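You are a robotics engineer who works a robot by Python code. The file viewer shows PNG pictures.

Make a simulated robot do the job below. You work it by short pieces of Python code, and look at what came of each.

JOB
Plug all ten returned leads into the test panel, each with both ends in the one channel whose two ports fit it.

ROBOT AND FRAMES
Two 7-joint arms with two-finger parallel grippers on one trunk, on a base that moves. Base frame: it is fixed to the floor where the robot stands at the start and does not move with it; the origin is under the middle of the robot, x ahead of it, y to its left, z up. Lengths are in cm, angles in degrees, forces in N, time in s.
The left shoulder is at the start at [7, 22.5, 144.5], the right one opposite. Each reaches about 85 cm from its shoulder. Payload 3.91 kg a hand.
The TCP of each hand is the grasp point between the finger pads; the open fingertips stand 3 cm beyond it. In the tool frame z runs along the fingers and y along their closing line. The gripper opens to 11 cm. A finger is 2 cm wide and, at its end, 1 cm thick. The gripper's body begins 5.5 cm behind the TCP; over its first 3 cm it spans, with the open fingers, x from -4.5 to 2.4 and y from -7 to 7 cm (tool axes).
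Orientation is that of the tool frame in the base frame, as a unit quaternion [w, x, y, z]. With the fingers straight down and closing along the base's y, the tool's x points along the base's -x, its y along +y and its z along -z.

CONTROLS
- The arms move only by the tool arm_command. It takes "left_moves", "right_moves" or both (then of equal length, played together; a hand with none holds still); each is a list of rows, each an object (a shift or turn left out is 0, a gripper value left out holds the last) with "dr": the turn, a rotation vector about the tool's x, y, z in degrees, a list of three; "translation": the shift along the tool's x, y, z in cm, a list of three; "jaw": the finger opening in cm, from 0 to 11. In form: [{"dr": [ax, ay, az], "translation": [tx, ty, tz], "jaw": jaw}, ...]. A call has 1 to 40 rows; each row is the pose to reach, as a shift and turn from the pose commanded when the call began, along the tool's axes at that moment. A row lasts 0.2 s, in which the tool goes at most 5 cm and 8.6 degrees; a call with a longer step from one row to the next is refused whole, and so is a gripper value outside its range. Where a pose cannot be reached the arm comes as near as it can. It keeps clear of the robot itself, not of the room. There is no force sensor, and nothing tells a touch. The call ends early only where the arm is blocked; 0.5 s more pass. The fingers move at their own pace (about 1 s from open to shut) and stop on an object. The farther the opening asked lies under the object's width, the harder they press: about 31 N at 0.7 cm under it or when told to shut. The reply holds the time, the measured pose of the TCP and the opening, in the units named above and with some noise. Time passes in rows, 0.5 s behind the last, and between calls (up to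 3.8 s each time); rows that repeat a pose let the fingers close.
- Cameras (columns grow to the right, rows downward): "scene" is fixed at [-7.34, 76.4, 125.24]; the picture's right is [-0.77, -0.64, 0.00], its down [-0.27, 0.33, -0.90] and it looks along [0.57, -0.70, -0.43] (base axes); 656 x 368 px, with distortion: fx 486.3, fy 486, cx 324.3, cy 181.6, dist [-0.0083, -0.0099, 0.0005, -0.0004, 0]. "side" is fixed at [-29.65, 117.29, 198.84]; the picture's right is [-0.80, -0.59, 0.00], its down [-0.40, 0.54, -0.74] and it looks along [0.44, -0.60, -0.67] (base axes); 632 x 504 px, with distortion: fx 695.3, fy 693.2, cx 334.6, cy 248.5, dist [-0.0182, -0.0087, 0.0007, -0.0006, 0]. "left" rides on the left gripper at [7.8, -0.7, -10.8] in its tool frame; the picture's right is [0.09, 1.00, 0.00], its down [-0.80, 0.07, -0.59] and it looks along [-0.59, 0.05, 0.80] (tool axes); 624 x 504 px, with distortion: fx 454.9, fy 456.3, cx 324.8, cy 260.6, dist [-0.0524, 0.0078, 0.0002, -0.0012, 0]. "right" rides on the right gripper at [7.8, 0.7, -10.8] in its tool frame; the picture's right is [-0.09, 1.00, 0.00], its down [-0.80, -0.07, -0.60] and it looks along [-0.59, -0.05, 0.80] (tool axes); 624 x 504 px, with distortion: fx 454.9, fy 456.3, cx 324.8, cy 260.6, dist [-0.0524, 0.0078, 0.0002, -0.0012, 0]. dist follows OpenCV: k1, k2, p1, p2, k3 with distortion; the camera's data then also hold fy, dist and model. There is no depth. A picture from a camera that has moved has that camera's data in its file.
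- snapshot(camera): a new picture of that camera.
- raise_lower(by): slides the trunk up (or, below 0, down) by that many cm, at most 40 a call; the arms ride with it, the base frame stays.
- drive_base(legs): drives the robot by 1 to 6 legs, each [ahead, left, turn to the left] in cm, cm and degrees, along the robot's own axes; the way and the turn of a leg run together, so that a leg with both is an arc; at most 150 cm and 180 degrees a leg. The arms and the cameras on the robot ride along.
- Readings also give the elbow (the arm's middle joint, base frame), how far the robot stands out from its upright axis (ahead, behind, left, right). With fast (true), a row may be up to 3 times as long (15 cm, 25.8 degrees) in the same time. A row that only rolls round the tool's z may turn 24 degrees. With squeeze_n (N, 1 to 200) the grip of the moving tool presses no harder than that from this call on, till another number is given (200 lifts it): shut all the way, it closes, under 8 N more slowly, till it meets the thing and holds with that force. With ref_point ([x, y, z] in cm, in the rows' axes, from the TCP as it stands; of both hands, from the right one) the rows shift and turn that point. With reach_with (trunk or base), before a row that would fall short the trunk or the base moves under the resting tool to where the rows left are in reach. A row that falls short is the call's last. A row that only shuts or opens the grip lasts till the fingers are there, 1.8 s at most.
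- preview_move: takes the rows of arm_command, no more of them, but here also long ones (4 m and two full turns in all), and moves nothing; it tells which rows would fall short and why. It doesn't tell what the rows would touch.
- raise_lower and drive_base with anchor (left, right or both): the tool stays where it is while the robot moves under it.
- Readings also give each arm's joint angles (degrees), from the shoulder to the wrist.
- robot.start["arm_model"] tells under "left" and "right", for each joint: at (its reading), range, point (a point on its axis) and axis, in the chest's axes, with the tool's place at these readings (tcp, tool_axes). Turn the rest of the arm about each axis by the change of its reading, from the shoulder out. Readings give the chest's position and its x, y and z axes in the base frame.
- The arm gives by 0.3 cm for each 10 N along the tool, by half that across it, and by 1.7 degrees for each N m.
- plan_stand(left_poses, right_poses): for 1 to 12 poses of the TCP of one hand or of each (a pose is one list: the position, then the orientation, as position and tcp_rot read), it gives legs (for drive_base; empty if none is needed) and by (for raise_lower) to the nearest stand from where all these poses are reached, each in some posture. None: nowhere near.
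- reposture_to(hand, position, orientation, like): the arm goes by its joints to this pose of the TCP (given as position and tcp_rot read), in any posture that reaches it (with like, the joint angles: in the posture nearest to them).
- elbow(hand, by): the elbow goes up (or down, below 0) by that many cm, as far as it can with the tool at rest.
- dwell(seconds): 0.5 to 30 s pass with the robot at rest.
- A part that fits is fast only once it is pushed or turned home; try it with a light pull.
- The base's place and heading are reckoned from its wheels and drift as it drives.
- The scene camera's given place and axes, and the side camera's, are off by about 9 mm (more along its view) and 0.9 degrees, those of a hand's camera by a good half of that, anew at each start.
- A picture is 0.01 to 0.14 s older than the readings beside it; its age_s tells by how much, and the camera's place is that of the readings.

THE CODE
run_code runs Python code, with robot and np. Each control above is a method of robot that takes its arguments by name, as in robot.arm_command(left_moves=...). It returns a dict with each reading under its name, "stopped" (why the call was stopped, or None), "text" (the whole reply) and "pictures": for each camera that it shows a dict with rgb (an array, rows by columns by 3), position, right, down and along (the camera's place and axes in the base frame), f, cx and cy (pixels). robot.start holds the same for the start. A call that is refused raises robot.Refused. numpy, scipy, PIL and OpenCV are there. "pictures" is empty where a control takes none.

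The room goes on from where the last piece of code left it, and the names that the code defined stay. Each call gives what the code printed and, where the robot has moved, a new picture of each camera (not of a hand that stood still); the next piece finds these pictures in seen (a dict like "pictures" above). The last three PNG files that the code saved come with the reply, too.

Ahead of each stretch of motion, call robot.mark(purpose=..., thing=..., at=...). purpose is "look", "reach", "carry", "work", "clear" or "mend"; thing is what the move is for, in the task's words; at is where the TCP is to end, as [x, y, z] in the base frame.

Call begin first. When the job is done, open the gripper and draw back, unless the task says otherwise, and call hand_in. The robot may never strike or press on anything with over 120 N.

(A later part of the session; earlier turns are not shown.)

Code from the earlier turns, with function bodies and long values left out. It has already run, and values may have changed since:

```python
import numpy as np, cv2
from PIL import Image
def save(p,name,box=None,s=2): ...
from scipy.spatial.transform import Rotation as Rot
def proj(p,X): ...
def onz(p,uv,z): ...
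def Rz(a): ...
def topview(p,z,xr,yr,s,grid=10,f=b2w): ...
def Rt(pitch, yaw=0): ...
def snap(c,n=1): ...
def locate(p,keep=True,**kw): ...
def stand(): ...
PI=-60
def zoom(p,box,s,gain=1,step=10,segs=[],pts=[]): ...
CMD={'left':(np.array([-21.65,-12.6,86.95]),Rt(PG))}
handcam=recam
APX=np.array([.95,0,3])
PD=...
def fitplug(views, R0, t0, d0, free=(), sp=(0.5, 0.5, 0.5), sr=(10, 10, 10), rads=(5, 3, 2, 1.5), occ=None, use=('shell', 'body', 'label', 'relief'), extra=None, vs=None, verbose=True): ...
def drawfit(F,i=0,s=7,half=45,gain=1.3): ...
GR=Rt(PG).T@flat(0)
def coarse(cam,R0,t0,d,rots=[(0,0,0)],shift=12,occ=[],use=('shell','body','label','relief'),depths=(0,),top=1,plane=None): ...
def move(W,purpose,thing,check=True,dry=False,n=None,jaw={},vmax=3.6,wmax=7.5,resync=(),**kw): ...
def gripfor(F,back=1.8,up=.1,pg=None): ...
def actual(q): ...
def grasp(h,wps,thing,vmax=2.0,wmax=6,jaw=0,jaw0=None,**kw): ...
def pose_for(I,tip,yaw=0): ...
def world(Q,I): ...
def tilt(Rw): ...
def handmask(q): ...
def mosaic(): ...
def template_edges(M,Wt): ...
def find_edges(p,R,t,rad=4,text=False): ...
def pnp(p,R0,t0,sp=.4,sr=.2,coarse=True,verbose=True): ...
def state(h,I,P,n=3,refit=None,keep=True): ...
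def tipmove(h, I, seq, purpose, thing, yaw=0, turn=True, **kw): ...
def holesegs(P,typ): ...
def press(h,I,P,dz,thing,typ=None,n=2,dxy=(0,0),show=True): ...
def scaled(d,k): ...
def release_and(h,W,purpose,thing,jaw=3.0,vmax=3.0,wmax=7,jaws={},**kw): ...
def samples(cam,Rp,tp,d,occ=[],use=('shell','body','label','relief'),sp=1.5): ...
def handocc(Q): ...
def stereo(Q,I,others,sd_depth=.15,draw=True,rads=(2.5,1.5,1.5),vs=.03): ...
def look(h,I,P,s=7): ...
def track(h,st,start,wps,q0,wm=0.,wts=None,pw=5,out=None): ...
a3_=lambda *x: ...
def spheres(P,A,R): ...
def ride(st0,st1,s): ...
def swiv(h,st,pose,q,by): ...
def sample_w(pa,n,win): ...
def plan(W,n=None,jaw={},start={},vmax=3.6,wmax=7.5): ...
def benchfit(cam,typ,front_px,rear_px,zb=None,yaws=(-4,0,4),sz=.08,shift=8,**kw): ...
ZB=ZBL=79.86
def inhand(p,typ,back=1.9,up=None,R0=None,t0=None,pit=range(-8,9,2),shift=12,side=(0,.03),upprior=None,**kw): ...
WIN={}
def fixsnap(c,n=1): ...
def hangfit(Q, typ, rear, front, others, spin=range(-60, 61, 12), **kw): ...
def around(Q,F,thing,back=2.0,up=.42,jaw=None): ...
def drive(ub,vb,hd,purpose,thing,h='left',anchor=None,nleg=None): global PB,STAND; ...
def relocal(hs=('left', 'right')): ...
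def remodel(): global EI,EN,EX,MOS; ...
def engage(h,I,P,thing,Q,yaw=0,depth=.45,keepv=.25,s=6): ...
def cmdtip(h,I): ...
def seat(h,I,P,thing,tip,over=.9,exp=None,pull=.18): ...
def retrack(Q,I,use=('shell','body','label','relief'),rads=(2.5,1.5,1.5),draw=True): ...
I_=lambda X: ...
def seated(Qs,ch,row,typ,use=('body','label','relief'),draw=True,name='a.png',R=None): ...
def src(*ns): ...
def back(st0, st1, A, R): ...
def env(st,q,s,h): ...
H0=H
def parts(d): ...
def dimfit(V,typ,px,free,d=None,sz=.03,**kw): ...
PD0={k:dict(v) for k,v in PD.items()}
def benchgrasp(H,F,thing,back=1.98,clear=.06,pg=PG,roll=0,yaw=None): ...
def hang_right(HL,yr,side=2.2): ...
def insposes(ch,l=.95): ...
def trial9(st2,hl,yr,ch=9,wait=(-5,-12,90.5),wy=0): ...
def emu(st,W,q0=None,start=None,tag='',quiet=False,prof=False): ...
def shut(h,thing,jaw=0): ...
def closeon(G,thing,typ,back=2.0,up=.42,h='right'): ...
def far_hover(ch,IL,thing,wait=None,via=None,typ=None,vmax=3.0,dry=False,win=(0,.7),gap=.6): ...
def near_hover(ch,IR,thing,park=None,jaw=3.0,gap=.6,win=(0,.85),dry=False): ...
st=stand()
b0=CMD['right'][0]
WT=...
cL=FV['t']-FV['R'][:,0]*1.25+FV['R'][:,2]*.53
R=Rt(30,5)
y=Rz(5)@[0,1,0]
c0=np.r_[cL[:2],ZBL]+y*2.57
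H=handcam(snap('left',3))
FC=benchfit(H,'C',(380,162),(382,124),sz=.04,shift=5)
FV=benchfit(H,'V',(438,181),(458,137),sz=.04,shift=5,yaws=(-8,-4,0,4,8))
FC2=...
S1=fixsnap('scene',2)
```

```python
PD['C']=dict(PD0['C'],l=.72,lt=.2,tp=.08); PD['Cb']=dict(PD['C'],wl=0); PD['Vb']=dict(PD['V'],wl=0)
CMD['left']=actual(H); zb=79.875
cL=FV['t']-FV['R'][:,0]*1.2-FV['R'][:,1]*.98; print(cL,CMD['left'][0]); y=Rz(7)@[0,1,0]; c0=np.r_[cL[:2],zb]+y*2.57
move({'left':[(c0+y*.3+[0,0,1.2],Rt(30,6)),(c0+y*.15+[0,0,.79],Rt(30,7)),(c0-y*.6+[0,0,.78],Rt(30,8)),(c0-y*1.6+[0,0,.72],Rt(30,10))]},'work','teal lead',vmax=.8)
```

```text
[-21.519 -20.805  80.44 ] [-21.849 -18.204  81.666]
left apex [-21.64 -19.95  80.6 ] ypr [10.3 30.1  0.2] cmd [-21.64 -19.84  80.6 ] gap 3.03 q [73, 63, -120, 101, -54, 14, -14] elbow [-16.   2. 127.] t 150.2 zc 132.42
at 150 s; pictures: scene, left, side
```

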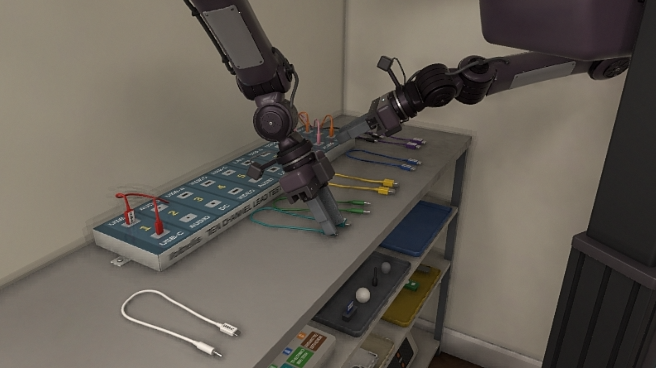

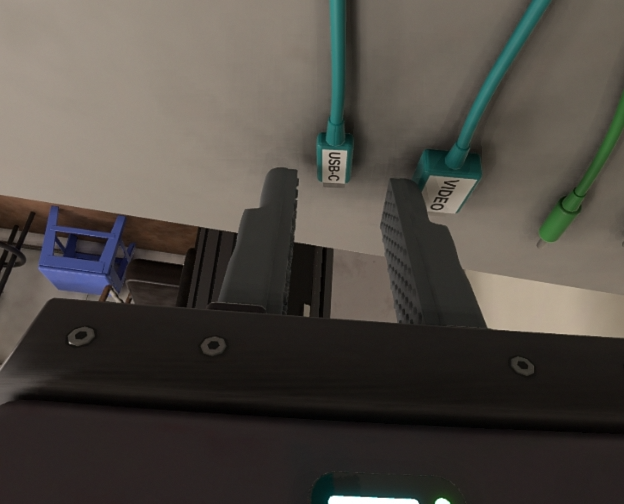

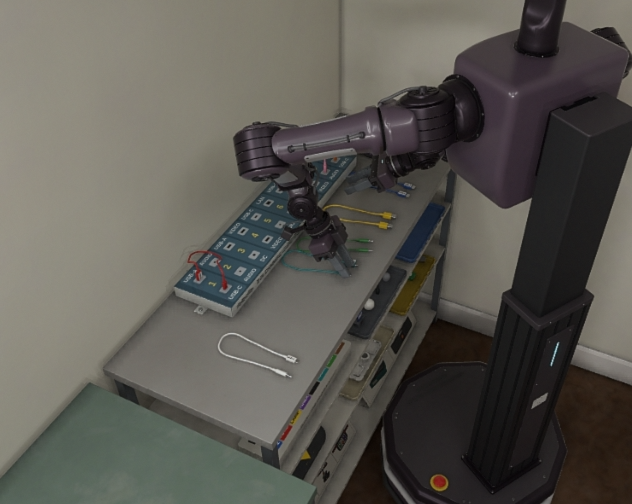

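```python
H=handcam(snap('left',3)); u=proj(H,[FC['t']+[0,0,.2],FC['t']-FC['R'][:,0]*2.1+[0,0,.2]])
FC=benchfit(H,'C',u[0],u[1],sz=.04,shift=5)
benchgrasp(H,FC,'teal lead',back=1.95,clear=.05)
pL=snap('left',3); IL=inhand(pL,'C',back=1.95,upprior=(PD['C']['T']/2-.05,.04)); Image.fromarray(drawfit(IL,0,6,45,1.5)).save('a.png')
```

```text
fit n 176 chi 0.56 dx [-0.08  0.01  0.03  0.02  0.37  0.02] sd [0.04 0.01 0.03 0.55 0.21 0.18] {}
plug front [-22.41 -19.7   80.22] bench 79.89 ypr [14.4 -0.4 -0. ]
left apex [-20.45 -19.23  79.94] ypr [14.3 29.8 -0.1] cmd [-20.52 -19.21  79.94] gap 1.08 q [72, 65, -119, 99, -52, 15, -13] elbow [-16.   3. 127.] t 151.9 zc 132.42
fit n 82 chi 0.46 dx [ 0.02  0.02 -0.03 -0.03  0.11  0.73] sd [0.06 0.01 0.03 0.65 0.23 0.28] {}
in hand: front/side/up [1.992 0.02  0.275] rot [-0.03  0.11  0.73] tip [2.712 0.029 0.273] coarse 0.142 (0, 0, 0)
at 152 s; pictures: scene, left, side, a.png
```

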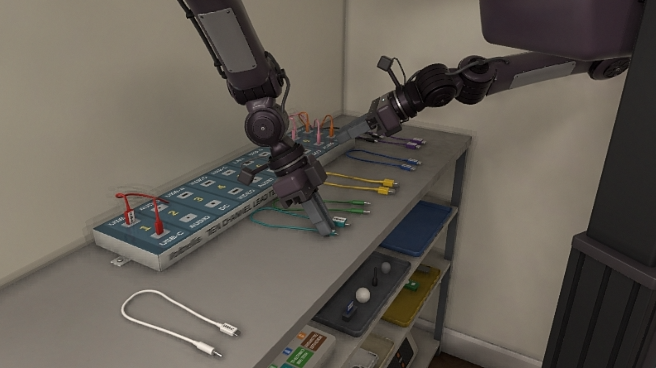

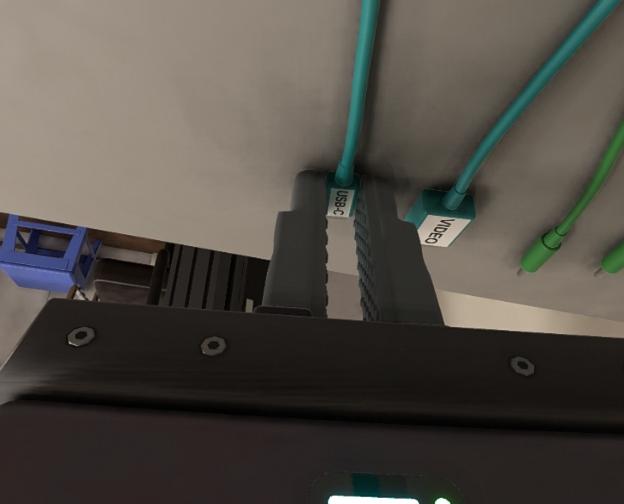

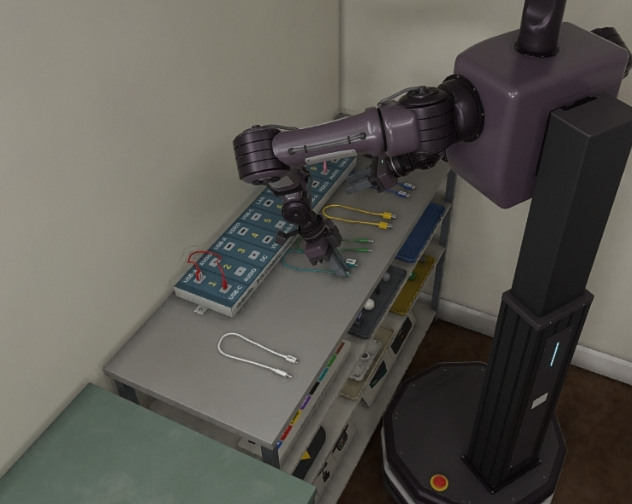

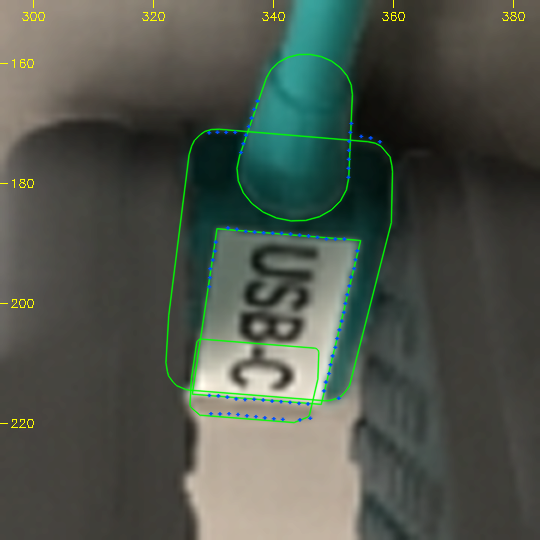

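```python
a=CMD['left'][0]; st=stand()
for mid,hl in (([-17,-23,101,8,18],[-11,-29,116.5,5,-22]),([-16,-25,101,5,15],[-10,-31,116.5,0,-28]),([-16,-26,101,10,15],[-11,-33,116.5,10,-28]),([-16,-25,101,-5,18],[-11,-31,116.5,-10,-22])):
    HL=(np.array(hl[:3],float),Rt(hl[4],hl[3])); W={'left':[(a+[.3,-.3,5],Rt(29,13)),(mid[:3],Rt(mid[4],mid[3])),HL]}
    q2,s2=emu(st,W,tag=str(hl)); move(W,'carry','teal lead',dry=True,vmax=2.6,wmax=6)
    for yr in (-45,-20):
        hv,G=hang_right(HL,yr+hl[3],side=-2); emu(st,{'right':[hv,G]},q2,s2,'   take %d'%yr)
```

```text
[-11, -29, 116.5, 5, -22] | l err 0.7 m  0 v>-35.4 u<-2.6 q[144, 46, -123, 135, -82, 12, 26] elb[-19, -2, 150] | apart 9.6 at 0.25
rows 17 every row is in reach
   take -45 | r err 15.1 m  0 v>-73.9 u<-5.0 q[40, -23, -114, 42, 28, -83, -92] elb[-43, -48, 111] | apart 10.0 at 0.30
   take -20 | r err 0.0 m  8 v>-74.0 u<-6.0 q[30, -15, -99, 60, 50, -52, -140] elb[-48, -50, 107] | apart 10.5 at 0.95
[-10, -31, 116.5, 0, -28] | l err 0.2 m  0 v>-36.7 u<-2.4 q[142, 43, -122, 135, -82, 5, 26] elb[-18, -4, 150] | apart 8.0 at 0.50
rows 18 every row is in reach
   take -45 | r err 14.6 m  0 v>-74.0 u<-4.0 q[42, -23, -112, 39, 19, -85, -84] elb[-43, -48, 112] | apart 10.3 at 0.95
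   take -20 | r err 0.0 m  7 v>-74.0 u<-4.9 q[31, -16, -98, 57, 52, -54, -138] elb[-47, -50, 108] | apart 10.4 at 0.95
[-11, -33, 116.5, 10, -28] | l err 0.2 m  0 v>-40.4 u<-2.3 q[140, 32, -121, 130, -82, 10, 39] elb[-19, -10, 152] | apart 6.6 at 0.75
rows 18 every row is in reach
   take -45 | r err 6.0 m  0 v>-74.0 u<-5.0 q[34, -23, -107, 44, 55, -70, -125] elb[-45, -47, 110] | apart 9.9 at 0.25
   take -20 | r err 0.0 m 18 v>-74.1 u<-6.1 q[31, -5, -94, 71, 43, -48, -141] elb[-49, -55, 107] | apart 10.4 at 0.95
[-11, -31, 116.5, -10, -22] | l err 0.1 m  0 v>-36.3 u<-1.7 q[141, 50, -119, 135, -81, 9, 11] elb[-18, -1, 148] | apart 7.9 at 0.50
rows 17 every row is in reach
   take -45 | r err 17.5 m  0 v>-74.0 u<-5.2 q[42, -23, -108, 36, 6, -93, -68] elb[-43, -48, 112] | apart 10.1 at 0.30
   take -20 | r err 1.1 m  0 v>-74.0 u<-5.9 q[30, -23, -103, 49, 61, -62, -136] elb[-46, -46, 109] | apart 10.5 at 0.95
at 152 s; pictures: scene, side
```

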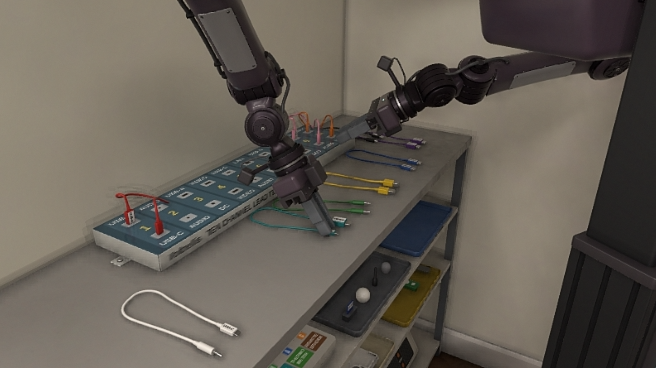

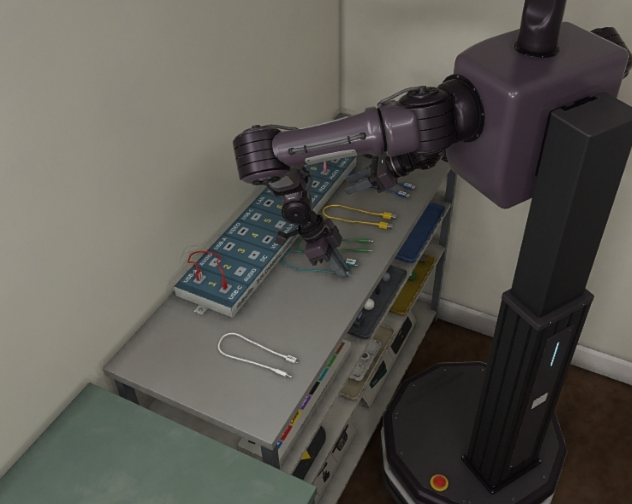

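```python
for mid,m2,hl in (([-16.5,-24,100,12,22],[-14,-28,111,15,3],[-11,-36,116.5,25,-22]),([-15.5,-25,100,12,22],[-13,-29,111,15,3],[-10,-37,116.5,30,-25])):
    HL=(np.array(hl[:3],float),Rt(hl[4],hl[3])); W={'left':[(a+[.3,-.3,5],Rt(29,14)),(mid[:3],Rt(mid[4],mid[3])),(m2[:3],Rt(m2[4],m2[3])),HL],'right':[([-16,-41,92],Rt(-59,0))]}
    q2,s2=emu(st,W,tag=str(hl)); move(W,'carry','teal lead',dry=True,vmax=2.4,wmax=6)
    for yr in (-50,-20):
        hv,G=hang_right(HL,yr+hl[3],side=-2); emu(st,{'right':[hv,G]},q2,s2,'   take %d %s'%(yr,hv[0].round(1)))
```

```text
[-11, -36, 116.5, 25, -22] | l err 0.6 m  0 v>-45.4 u<-1.2 q[138, 24, -122, 117, -80, 21, 48] elb[-19, -14, 153] | r err 0.0 m 23 v>-74.5 u<-11.3 q[27, 23, -90, 105, 37, -45, -149] elb[-59, -66, 107] | apart 9.2 at 0.40
rows 20 every row is in reach
   take -50 [-12.3 -33.7  91.2] | r err 0.0 m  6 v>-72.0 u<-5.2 q[28, -15, -95, 58, 58, -54, -144] elb[-48, -50, 107] | apart 10.4 at 0.90
   take -20 [-12.9 -36.8  91.2] | r err 0.0 m 23 v>-72.8 u<-6.1 q[31, 7, -86, 81, 21, -37, -139] elb[-52, -61, 107] | apart 10.4 at 0.75
[-10, -37, 116.5, 30, -25] | l err 0.4 m  0 v>-48.0 u<-0.2 q[138, 18, -124, 113, -81, 22, 51] elb[-20, -17, 153] | r err 0.0 m 23 v>-74.5 u<-11.3 q[27, 23, -90, 105, 37, -45, -149] elb[-59, -66, 107] | apart 8.8 at 0.40
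rows 21 every row is in reach
   take -50 [-11.5 -34.8  91.2] | r err 0.0 m 12 v>-72.0 u<-4.4 q[29, -11, -92, 62, 51, -50, -143] elb[-49, -52, 107] | apart 10.2 at 0.80
   take -20 [-11.8 -37.9  91.2] | r err 0.0 m 24 v>-73.3 u<-4.9 q[33, 9, -84, 80, 13, -33, -137] elb[-52, -62, 107] | apart 10.2 at 0.75
at 152 s; pictures: scene, side
```

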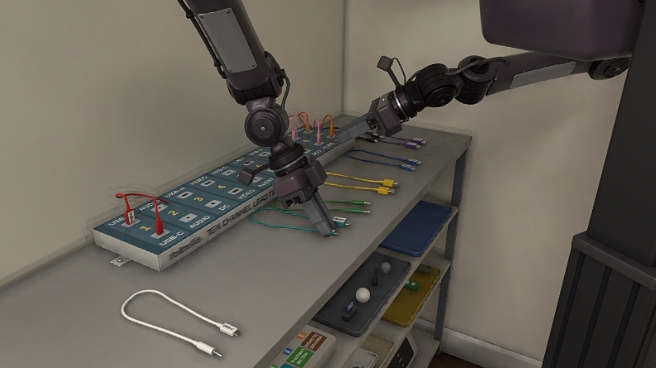

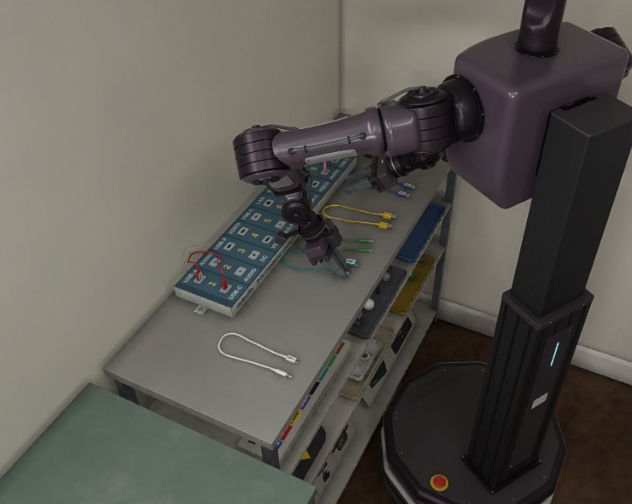

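```python
move(W,'carry','teal lead',vmax=2.4,wmax=6)
```

```text
left apex [-10.13 -37.06 116.55] ypr [ 30.  -25.1   0.1] cmd [-10.  -37.  116.5] gap 1.08 q [144, 15, -129, 115, -74, 25, 54] elbow [-22. -17. 156.] t 157.3 zc 132.36
right apex [-16.27 -41.28  92.06] ypr [ -0.1 -59.    0.4] cmd [-16. -41.  92.] gap 3.42 q [24, 24, -88, 106, 37, -44, -151] elbow [-60. -66. 107.] t 157.3 zc 132.36
at 157 s; pictures: scene, right, left, side
```

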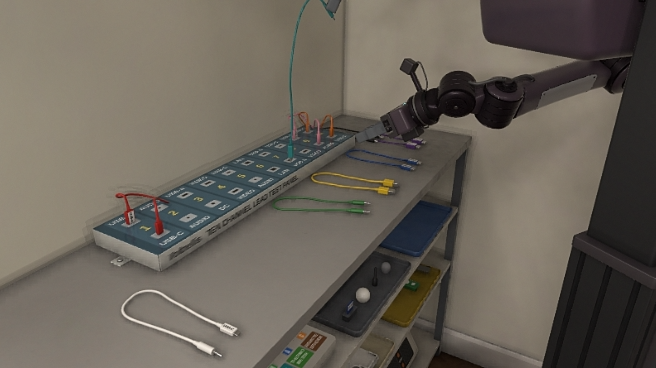

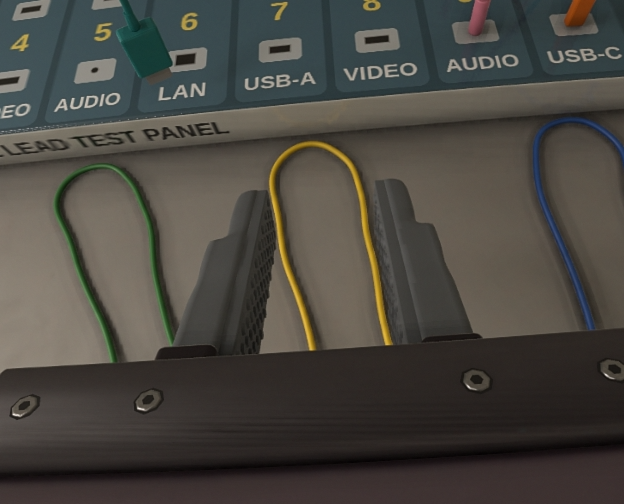

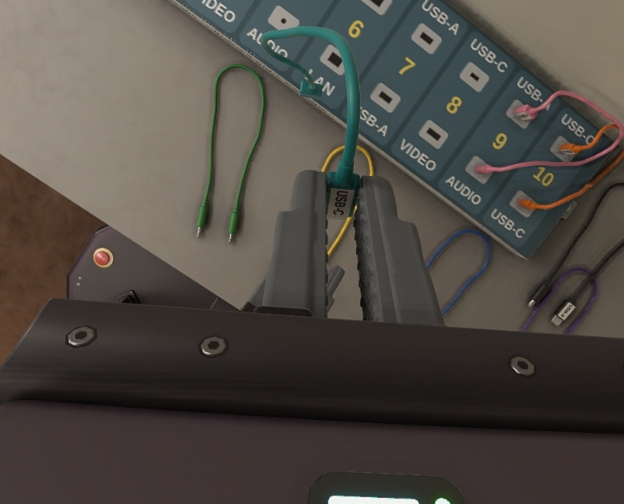

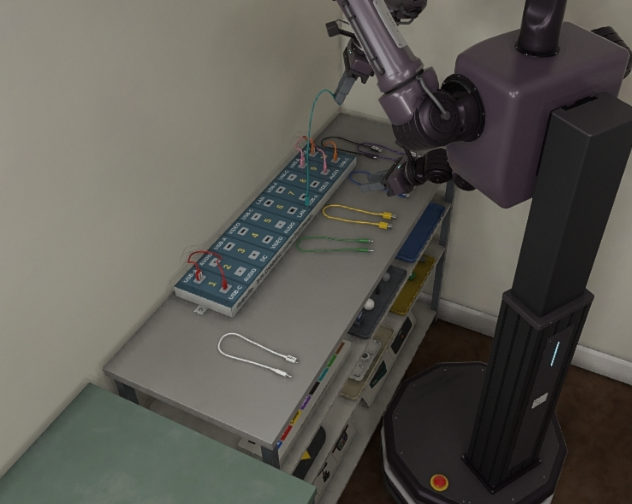

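```python
QR=locate(snap('right',3)); S1=fixsnap('scene',2); QL=locate(snap('left',3))
Image.fromarray(np.hstack([zoom(QR,(100,0,200,100),5,1.4,20),zoom(S1,(270,125,310,175),10,1.5),zoom(QL,(280,60,340,120),7,1.5,20)])).save('a.png')
```

```text
pnp right n 230+0/230 rms 0.14 dx [ 0.07  0.09 -0.04  0.07  0.01  0.05] sd [0.03 0.03 0.03]
pnp left n 313+0/313 rms 0.08 dx [ 0.07 -0.03  0.11  0.07 -0.02  0.06] sd [0.1  0.08 0.04]
Traceback (most recent call last):
  File "code142", line 2, in <module>
    Image.fromarray(np.hstack([zoom(QR,(100,0,200,100),5,1.4,20),zoom(S1,(270,125,310,175),10,1.5),zoom(QL,(280,60,340,120),7,1.5,20)])).save('a.png')
                    ~~~~~~~~~^^^^^^^^^^^^^^^^^^^^^^^^^^^^^^^^^^^^^^^^^^^^^^^^^^^^^^^^^^^^^^^^^^^^^^^^^^^^^^^^^^^^^^^^^^^^^^^^^^^^^^^^^^
ValueError: all the input array dimensions except for the concatenation axis must match exactly, but along dimension 0, the array at index 0 has size 500 and the array at index 2 has size 420
at 160 s; pictures: none, as the robot has not moved
```

```python
def strip(L,name='a.png'):
    h=max(a.shape[0] for a in L); Image.fromarray(np.hstack([np.pad(a,((0,h-a.shape[0]),(0,2),(0,0))) for a in L])).save(name)
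QR=locate(snap('right',3)); S1=fixsnap('scene',2); QL=locate(snap('left',3))
strip([zoom(QR,(100,0,200,100),5,1.4,20),zoom(S1,(270,125,310,175),10,1.5),zoom(QL,(280,60,340,120),7,1.5,20)])
```

```text
pnp right n 230+0/230 rms 0.14 dx [ 0.07  0.09 -0.04  0.07  0.02  0.05] sd [0.03 0.03 0.03]
pnp left n 314+0/314 rms 0.08 dx [ 0.07 -0.03  0.11  0.07 -0.02  0.06] sd [0.1  0.08 0.04]
at 160 s; pictures: a.png
```

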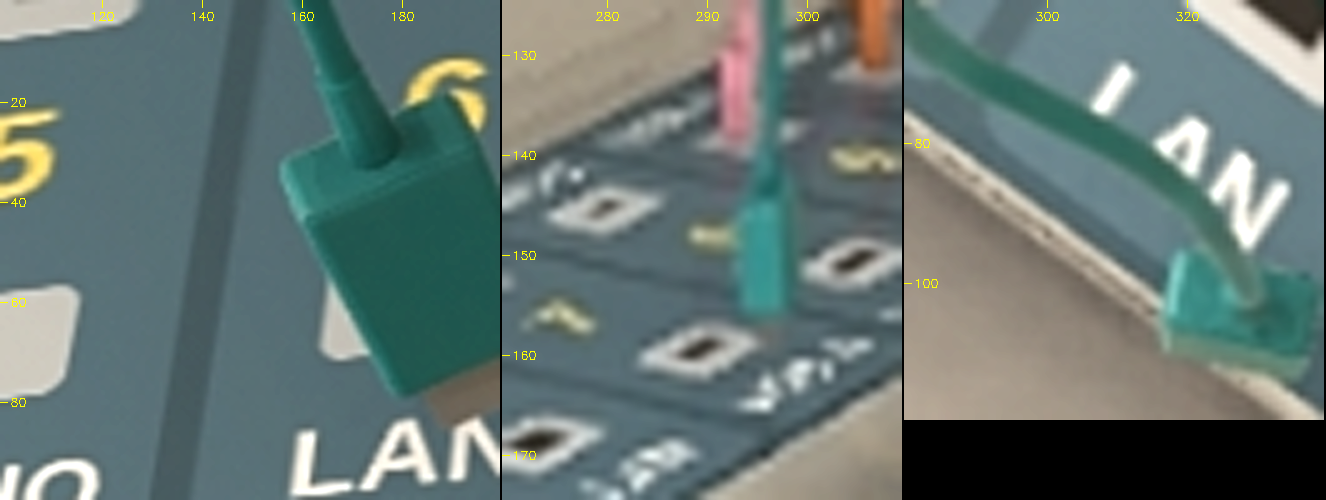

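```python
F=hangfit(QR,'Vb',(175.5,31),(192,66),[(S1,(295.7,149.5)),(QL,(327.5,104.5))]); print(F['R'].round(2))
```

```text
fit n 206 chi 0.70 dx [-0.11 -0.02  0.11 -1.09 -1.85  0.62] sd [0.09 0.06 0.06 1.17 0.91 0.41] {}
tri [ -4.66 -34.08  87.97] [array([0.3, 1.1]), array([ 0.1, -0.2]), array([ 0. , -0.7])] coarse 0.126 front [ -4.77 -34.17  86.8 ] grip ypr [ 25.4 -58.1  -2.7]
[[-0.02  0.39 -0.92]
 [-0.04 -0.92 -0.39]
 [-1.    0.03  0.03]]
at 160 s; pictures: a.png
```

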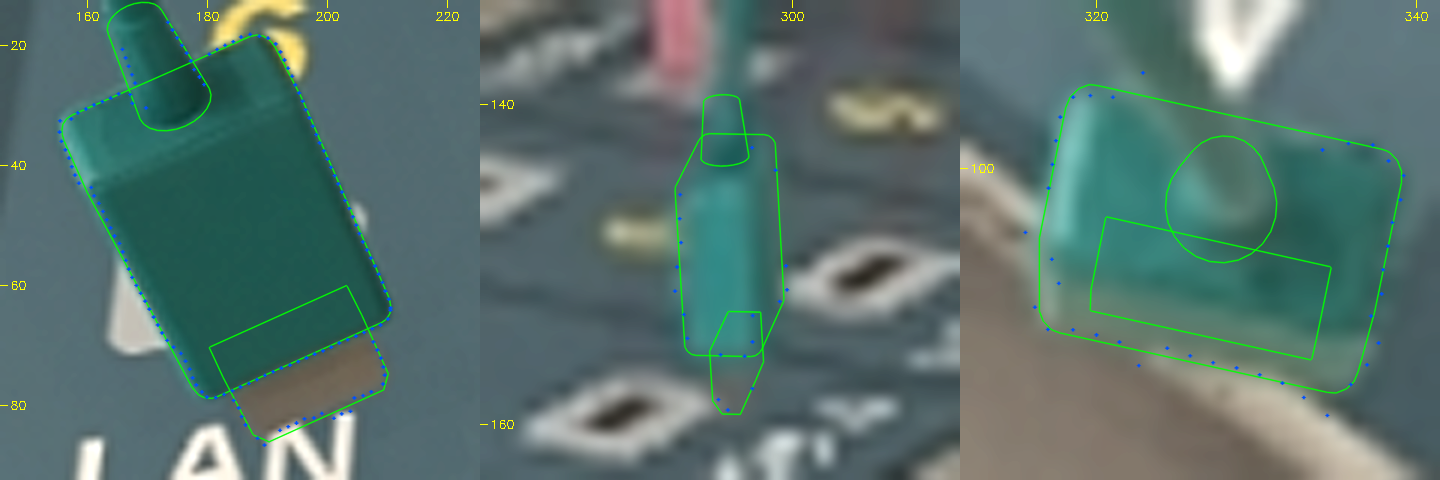

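```python
def around(Q,F,thing,back=2.0,up=.42,jaw=None,vmax=2.2,h='right',others=()):
    A,R=gripfor(F,back,up); CMD[h]=actual(Q); n=F['R'][:,2]
    W={h:[(A+n*2.6+[0,0,.5],R),(A,R)]}; emu(stand(),W)
    move(W,'reach',thing,vmax=vmax,wmax=6,jaw={h:jaw} if jaw else {})
    p=snap(h,2); Q2=locate(p,verbose=False) or handcam(p); A2,R2=actual(Q2); t=A2-R2@APX
    cam=dict(Q2,hands=[handocc(Q2)],whiteplug=F['views'][0].get('whiteplug')); s_,R1,t1,rv=coarse(cam,F['R'],F['ts'][0],F['d'],[(0,0,0)],8)
    G=fitplug([cam],R1,t1,F['d'],sp=(.1,.1,.1),sr=(4,3,3),rads=(2.5,1.5,1.5)); o=GR.T@(R2.T@(G['t']-A2))
    print('moved',(G['t']-F['ts'][0]).round(2),'in tool front/side/up',o.round(2),'rot',np.degrees(Rot.from_matrix(GR.T@R2.T@G['R']).as_rotvec()).round(1))
    Image.fromarray(drawfit(G,0,4,70,1.4)).save('a.png'); CMD[h]=(A2,R2); return Q2,G
Q2,G=around(QR,F,'teal lead',back=2.1,up=.55)
```

```text
| r err 0.0 m 23 v>-73.7 u<-3.1 q[37, 7, -81, 76, -3, -25, -137] elb[-50, -62, 109] | apart 9.9 at 0.90
right apex [ -4.15 -33.94  89.05] ypr [ 25.9 -58.3  -3.4] cmd [ -4.22 -33.88  88.88] gap 3.42 q [36, 7, -81, 77, -2, -26, -138] elbow [-50. -62. 108.] t 162.5 zc 132.4
fit n 160 chi 0.62 dx [-0.04  0.02  0.02  1.19  0.26  0.32] sd [0.04 0.01 0.02 0.53 0.29 0.35] {}
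moved [-0.07 -0.3  -0.05] in tool front/side/up [2.2  0.16 0.9 ] rot [ 1.1 -0.   0. ]
at 162 s; pictures: scene, right, side, a.png
```

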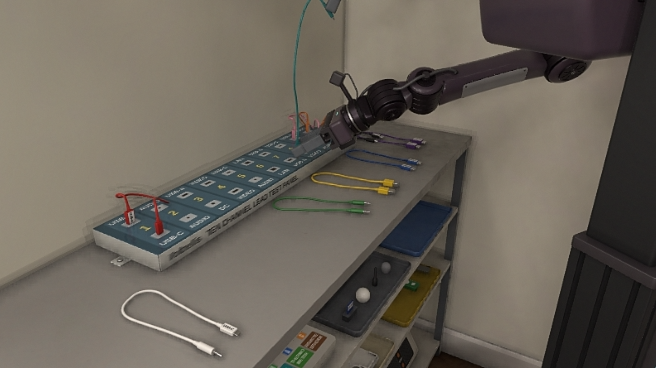

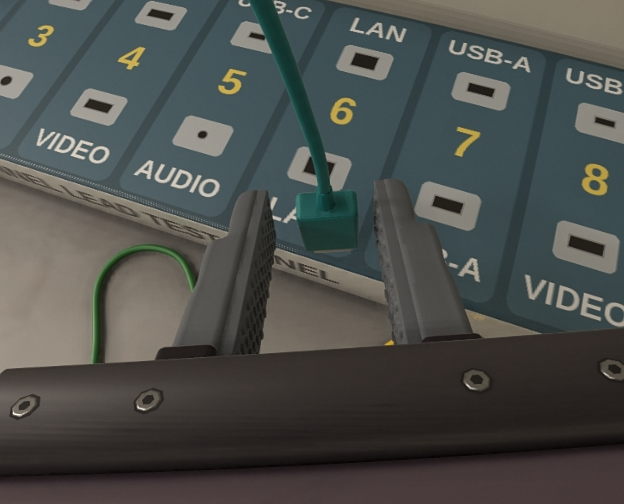

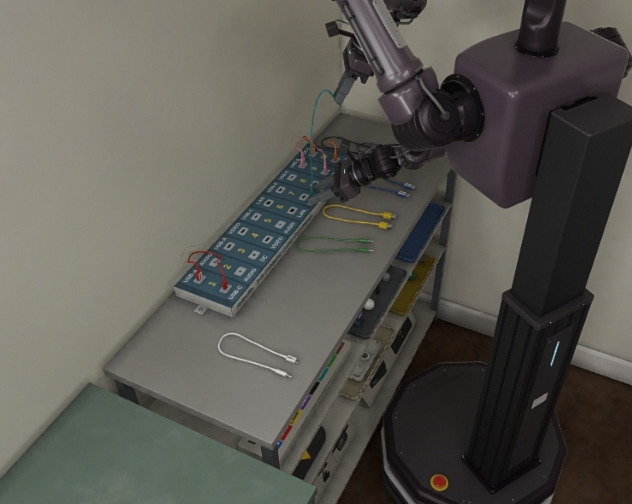

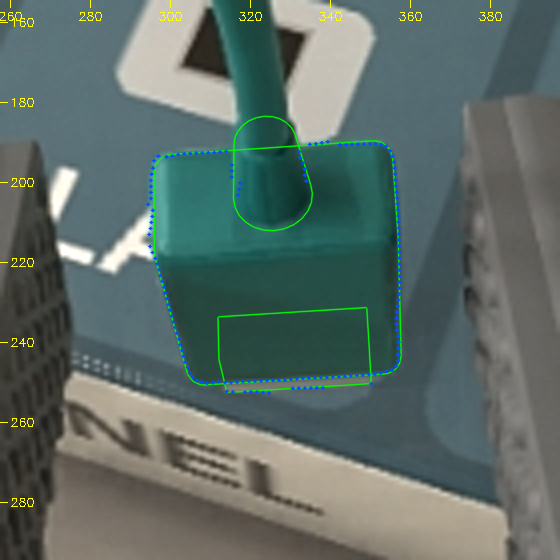

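```python
p=snap('right',2); Q2=locate(p,verbose=False); G=fitplug([dict(Q2,hands=[handocc(Q2)])],G['R'],G['t'],G['d'],sp=(.1,.1,.1),sr=(4,3,3),rads=(4,2.5,1.5)); CMD['right']=actual(Q2)
IR,QR=closeon(G,'teal lead','Vb',back=2.1,up=.55)
```

```text
fit n 159 chi 0.68 dx [-0.01  0.    0.    0.05  0.14 -0.02] sd [0.04 0.01 0.02 0.52 0.3  0.35] {}
right apex [ -4.43 -34.34  88.73] ypr [ 25.8 -58.3  -3.3] cmd [ -4.31 -34.2   88.85] gap 1.91 q [36, 8, -81, 77, -2, -26, -138] elbow [-51. -62. 108.] t 163.7 zc 132.4
expected [ 2.02 -0.07  0.47]
expected pitch 0.2
fit n 114 chi 0.47 dx [ 0.01  0.02 -0.01  0.35 -0.03  0.02] sd [0.07 0.02 0.03 0.49 0.35 0.46] {}
in hand: front/side/up [ 2.025 -0.011  0.466] rot [ 0.35 -0.03  0.02] tip [ 2.975 -0.01   0.466] coarse 0.122 (0, 0, 0)
at 164 s; pictures: scene, right, side, a.png
```

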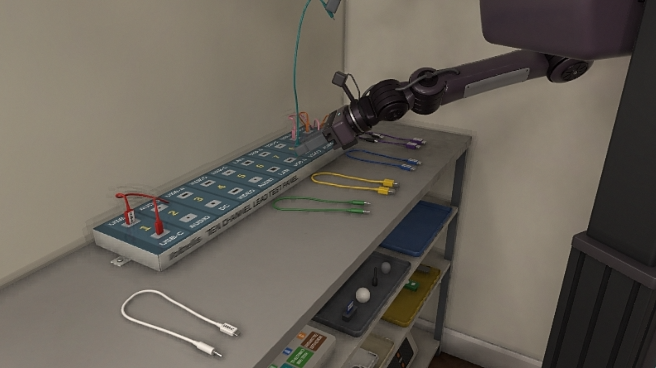

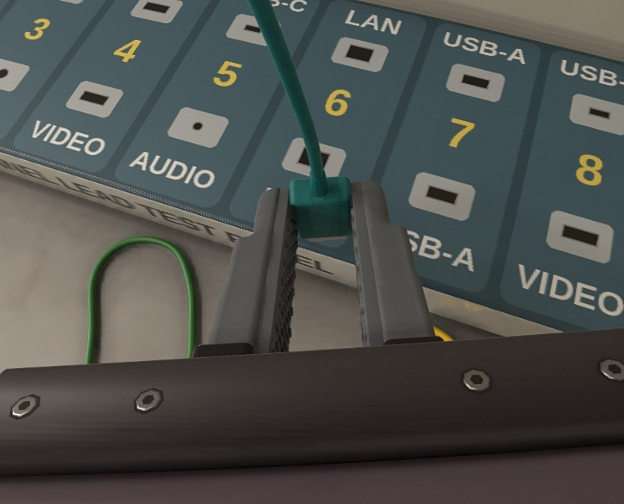

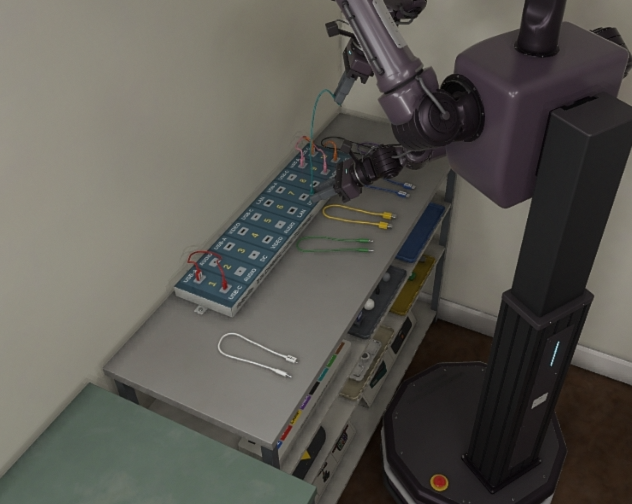

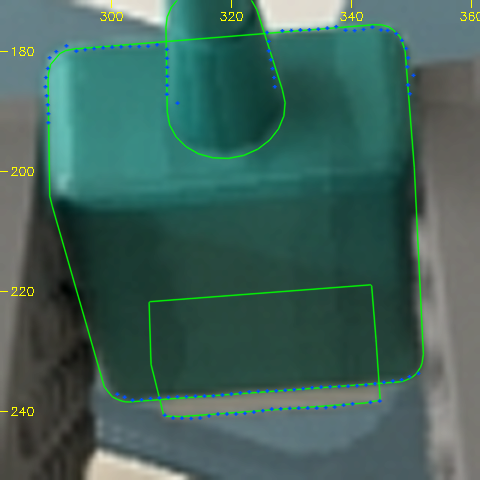

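```python
far_hover(8,IL,'teal lead',dry=True,via=[-2.5,-38,104],win=(0,.6))
```

```text
| l err 0.1 m  0 v>-53.1 u<7.2 q[79, 2, -141, 63, -56, -47, 19] elb[-16, -28, 125] | r err 0.0 m 32 v>-77.3 u<-3.4 q[36, 28, -71, 85, 2, -26, -128] elb[-57, -70, 111] | apart 3.0 at 1.00
rows 16 every row is in reach
at 164 s; pictures: scene, side
```

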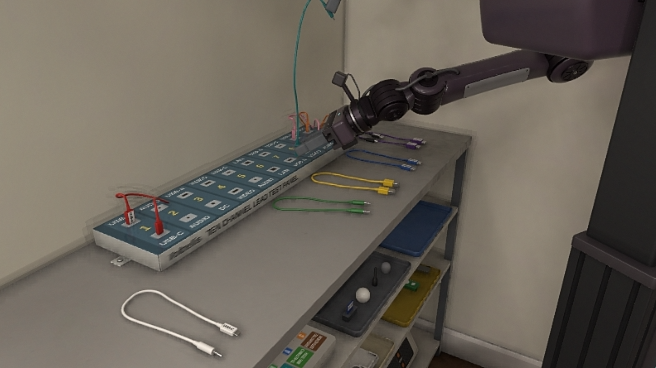

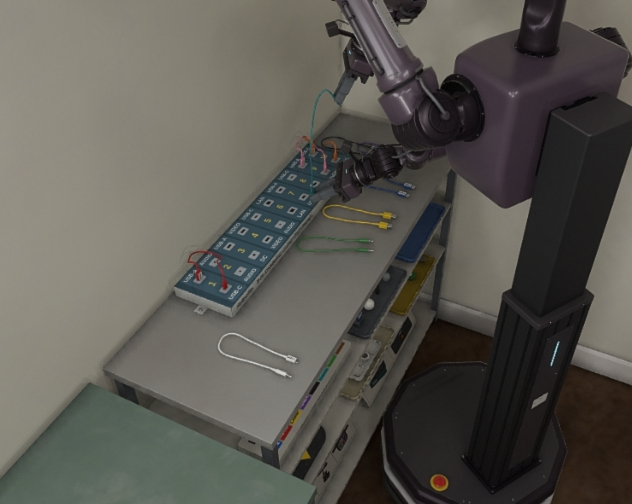

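```python
P,QL=far_hover(8,IL,'teal lead',via=[-2.5,-38,104],win=(0,.6))
```

```text
| l err 0.1 m  0 v>-53.1 u<7.2 q[79, 2, -141, 63, -56, -47, 19] elb[-16, -28, 125] | r err 0.0 m 32 v>-77.3 u<-3.4 q[36, 28, -71, 85, 2, -26, -128] elb[-57, -70, 111] | apart 3.0 at 1.00
left apex [  7.18 -44.95  86.54] ypr [ -1.2 -60.3   1.2] cmd [  7.13 -44.81  86.51] gap 1.08 q [80, 4, -139, 65, -56, -50, 18] elbow [-16. -28. 125.] t 167.9 zc 132.34
right apex [ -5.21 -59.1   90.68] ypr [  0.2 -60.   -0.1] cmd [ -5.  -58.8  90.5] gap 1.91 q [34, 29, -69, 86, 1, -26, -129] elbow [-58. -70. 110.] t 167.9 zc 132.34
pnp left n 101+310/411 rms 0.25 dx [ 0.02  0.08  0.08  0.01 -0.01  0.03] sd [0.03 0.02 0.02]
tip-port [-0.305 -0.042  0.692] tilt [-0.04 -0.44 -0.11]
at 168 s; pictures: scene, right, left, side, a.png
```

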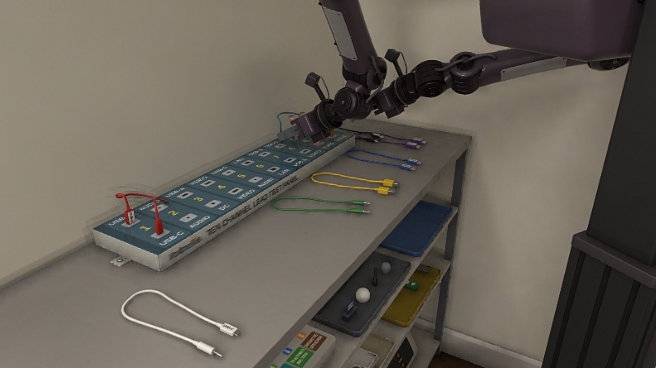

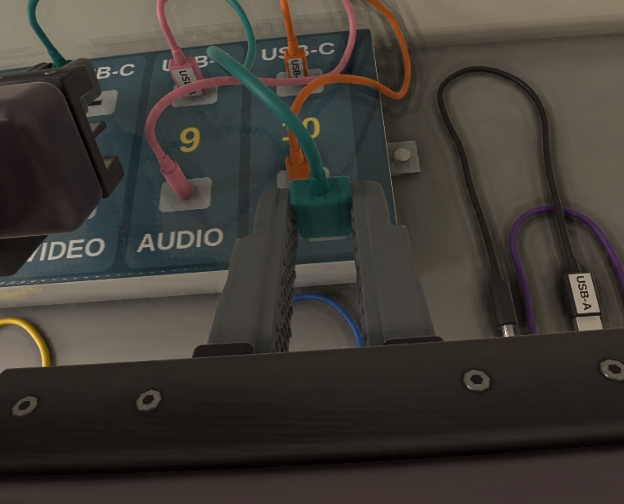

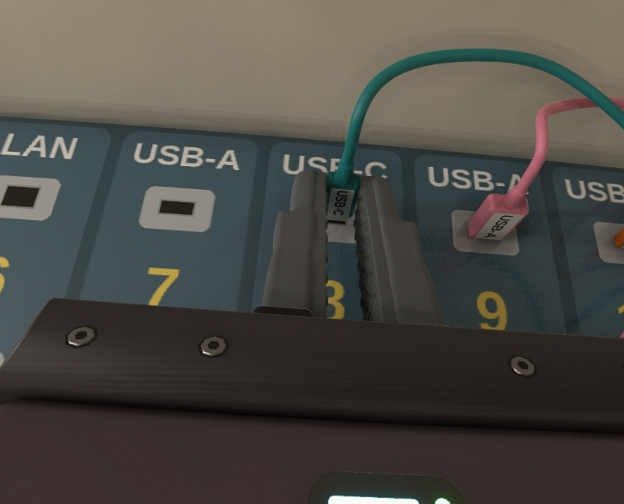

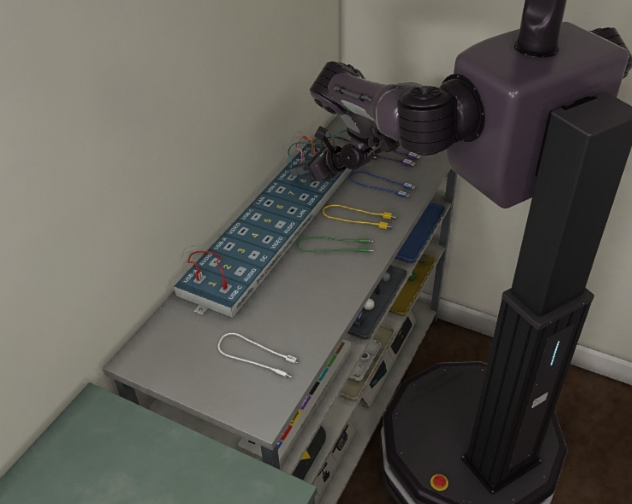

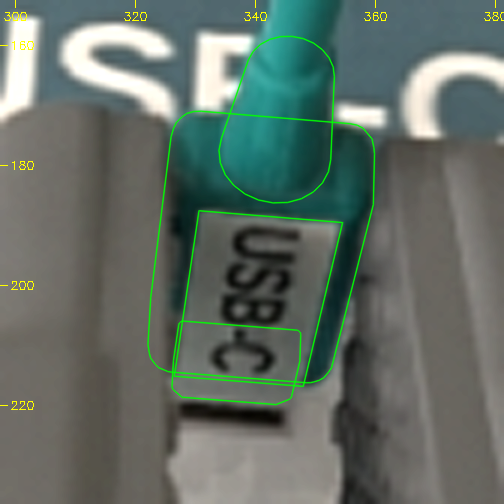

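```python
def plugin(h,I,P,thing,Q,depth=.55,**kw):
    Q,tip=engage(h,I,P,thing,Q,depth=depth,keepv=.1); d=tip-P; Image.open('a.png').save('b.png')
    if d[2]>-.17 or np.abs(d[:2]).max()>.13: print('CHECK FIRST'); return Q,tip,False
    return seat(h,I,P,thing,tip,**kw)
QL,tip,ok=plugin('left',IL,P,'teal lead',QL,depth=.5)
```

```text
pnp left n 90+283/374 rms 0.25 dx [ 0.04  0.03  0.06 -0.01 -0.04 -0.02] sd [0.03 0.02 0.02]
tip-port [ 0.004  0.034 -0.144] tilt [ 0.1  -0.63 -0.05]
commanded tip [ 0.  -0.  -0.5] short by [0.   0.04 0.36] gap 1.08 t 169.5
CHECK FIRST
at 169 s; pictures: scene, left, side, a.png, b.png
```

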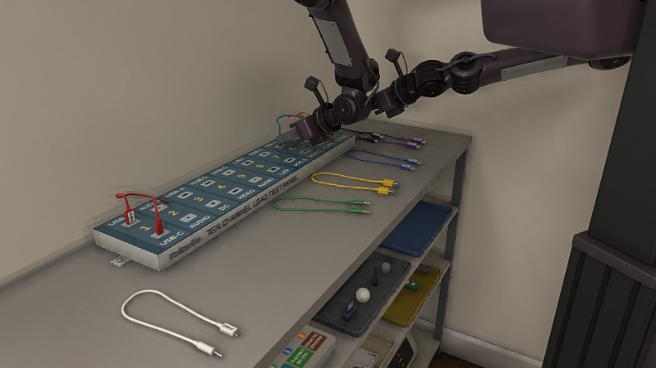

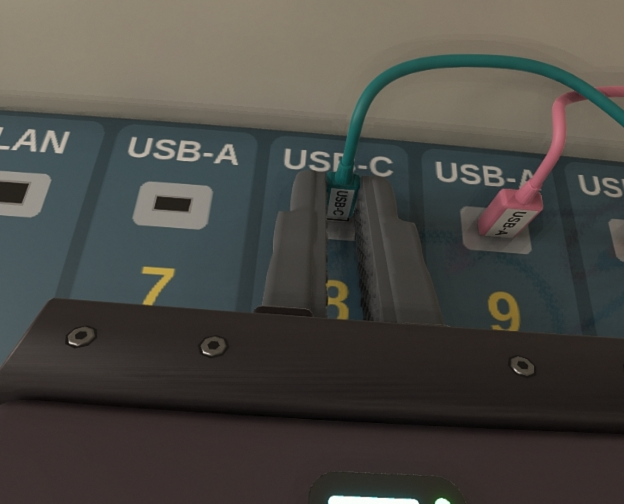

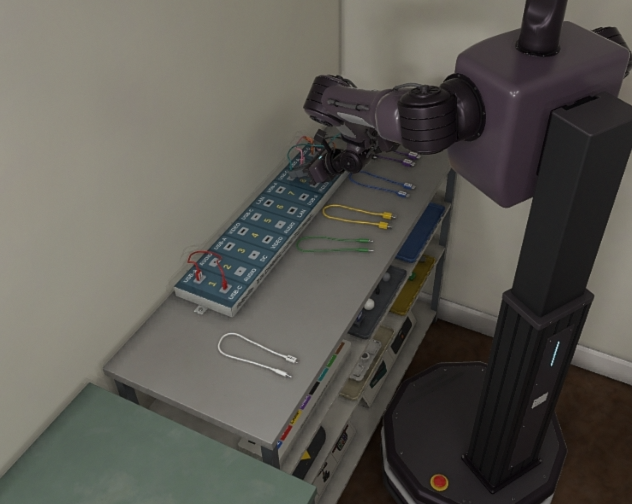

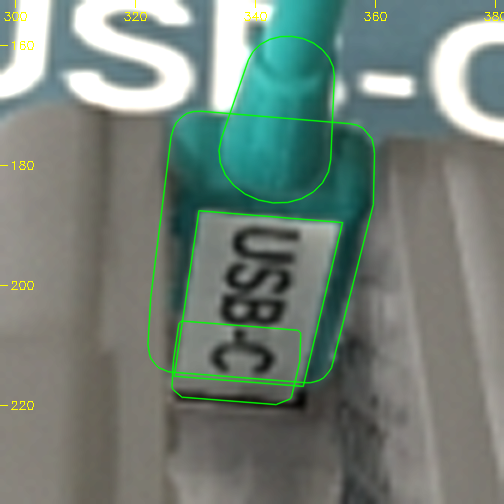

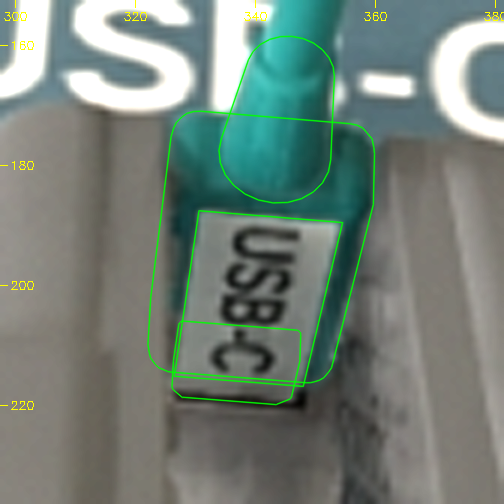

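```python
QL,tip,ok=seat('left',IL,P,'teal lead',tip)
```

```text
pnp left n 85+289/375 rms 0.25 dx [-0.04 -0.04 -0.03  0.03 -0.   -0.05] sd [0.02 0.02 0.02]
tip-port [ 0.011  0.028 -0.601] tilt [ 0.   -1.42  0.02]
commanded tip [ 0.   -0.   -1.52] short by [0.01 0.03 0.92] gap 1.08 t 170.5
pnp left n 85+288/374 rms 0.25 dx [ 0.08  0.03 -0.02 -0.02  0.02  0.04] sd [0.02 0.02 0.02]
tip-port [-0.     0.029 -0.596] tilt [ 0.04  0.28 -0.25]
commanded tip [ 0.01  0.02 -0.42] short by [-0.01  0.01 -0.17] gap 1.08 t 171.3
HOLDS body front above panel 0.12
at 171 s; pictures: scene, left, side, a.png
```

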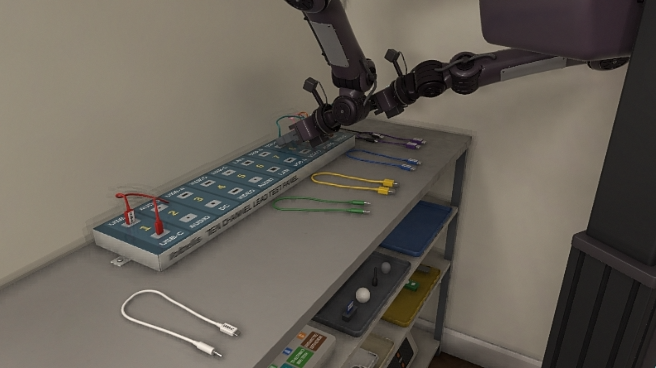

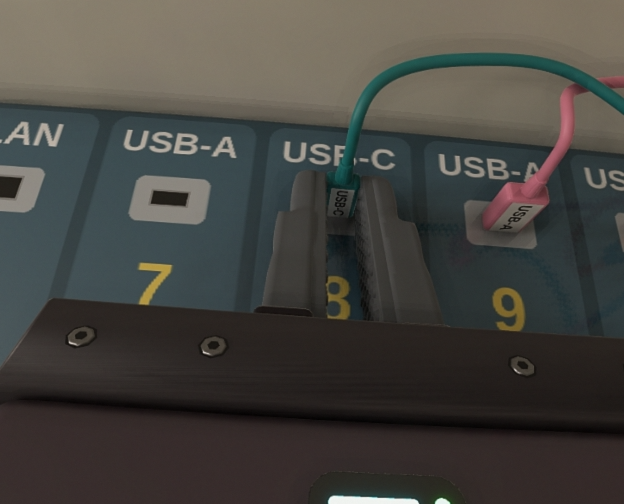

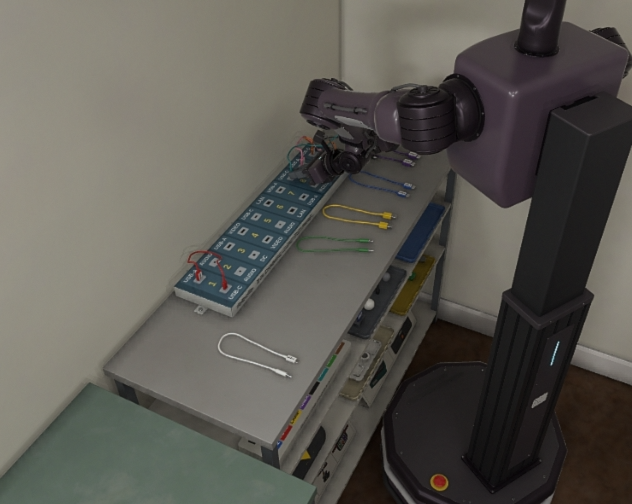

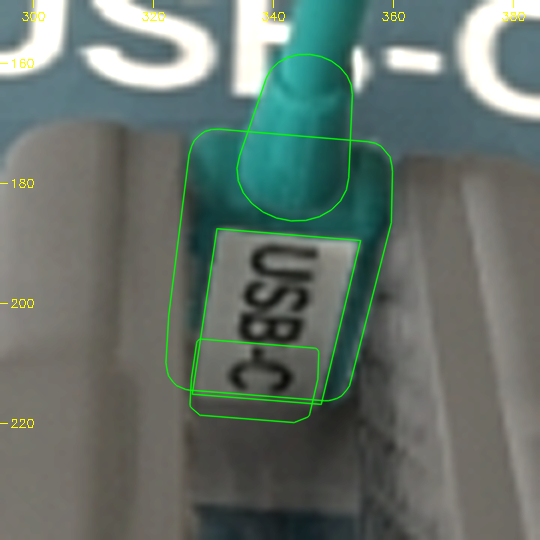

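```python
Fb=benchfit(H0,'A',(78,312),(78,280),sz=.05,use=('body','label','relief')) if False else None
Image.fromarray(topview(S1,ZBL+.5,(-28,-2),(-66,-36),20,grid=5,f=lambda X:X)).save('b.png')
print(onz(H0,[(78,279),(78,268),(134,284),(134,273)],ZBL+.5).round(2))
st=stand(); a0=CMD['left'][0]; v=-44.8; far,near=insposes(8)
q,s=emu(st,{'left':[(a0+[-3,.4,1.2],Rt(PI)),([-3,v+9,91.5],Rt(-50,-8)),([-8,v+17,95],Rt(-25,-5))],'right':[([-4.3,v-4.2,90],Rt(PI)),near]},tag='near')
for g,y in (([-20.8,-55,79.9],3),([-20.8,-55,79.9],12),([-21,-59,79.9],8)):
    WIN.clear(); WIN.update(right=(0,.7),left=(.2,1))
    q1,s1=emu(st,{'left':[([-13,-42,93],Rt(5,y)),(np.array(g)+[.6,0,3.3],Rt(30,y))],'right':[([-3,v,86.5],Rt(PI)),([-12,-55,92],Rt(PI,-8)),([-24,-72,92],Rt(PI,-20))]},q,s,tag='hover'); WIN.clear()
    q1,s1=emu(st,{'left':[(g,Rt(30,y))]},q1,s1,tag='  grasp')
```

```text
[[-20.65 -54.92  80.36]
 [-19.78 -54.97  80.36]
 [-20.67 -59.09  80.36]
 [-19.8  -59.11  80.36]]
near | l err 0.0 m 16 v>-50.7 u<7.0 q[95, 58, -120, 126, -68, -37, 2] elb[-13, -1, 133] | r err 0.0 m 25 v>-76.9 u<0.4 q[34, 2, -79, 61, 14, -26, -134] elb[-49, -60, 108] | apart 0.7 at 0.15
hover | l err 0.0 m 12 v>-60.6 u<-1.8 q[74, -4, -116, 40, -66, 37, -8] elb[-19, -31, 123] | r err 0.0 m 26 v>-83.2 u<-0.1 q[22, 62, -74, 112, 25, -33, -123] elb[-72, -76, 118] | apart 8.2 at 0.00
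  grasp | l err 0.0 m 15 v>-60.8 u<-3.6 q[70, -8, -120, 32, -62, 41, -9] elb[-21, -32, 121] | apart 9.8 at 0.75
hover | l err 0.0 m 10 v>-60.3 u<-1.7 q[73, 4, -110, 49, -62, 31, 3] elb[-17, -28, 123] | r err 0.0 m 26 v>-83.2 u<-0.1 q[22, 62, -74, 112, 25, -33, -123] elb[-72, -76, 118] | apart 8.2 at 0.00
  grasp | l err 0.0 m 23 v>-60.3 u<-3.5 q[70, 0, -113, 43, -59, 32, 2] elb[-18, -29, 121] | apart 10.5 at 0.25
hover | l err 0.0 m  9 v>-64.4 u<-1.7 q[72, -14, -123, 26, -62, 47, -2] elb[-22, -35, 123] | r err 0.0 m 26 v>-83.2 u<-0.1 q[22, 62, -74, 112, 25, -33, -123] elb[-72, -76, 118] | apart 6.9 at 1.00
  grasp | l err 0.0 m  6 v>-64.4 u<-3.7 q[68, -17, -133, 19, -53, 54, 4] elb[-25, -35, 120] | apart 6.8 at 0.25
at 171 s; pictures: b.png
```

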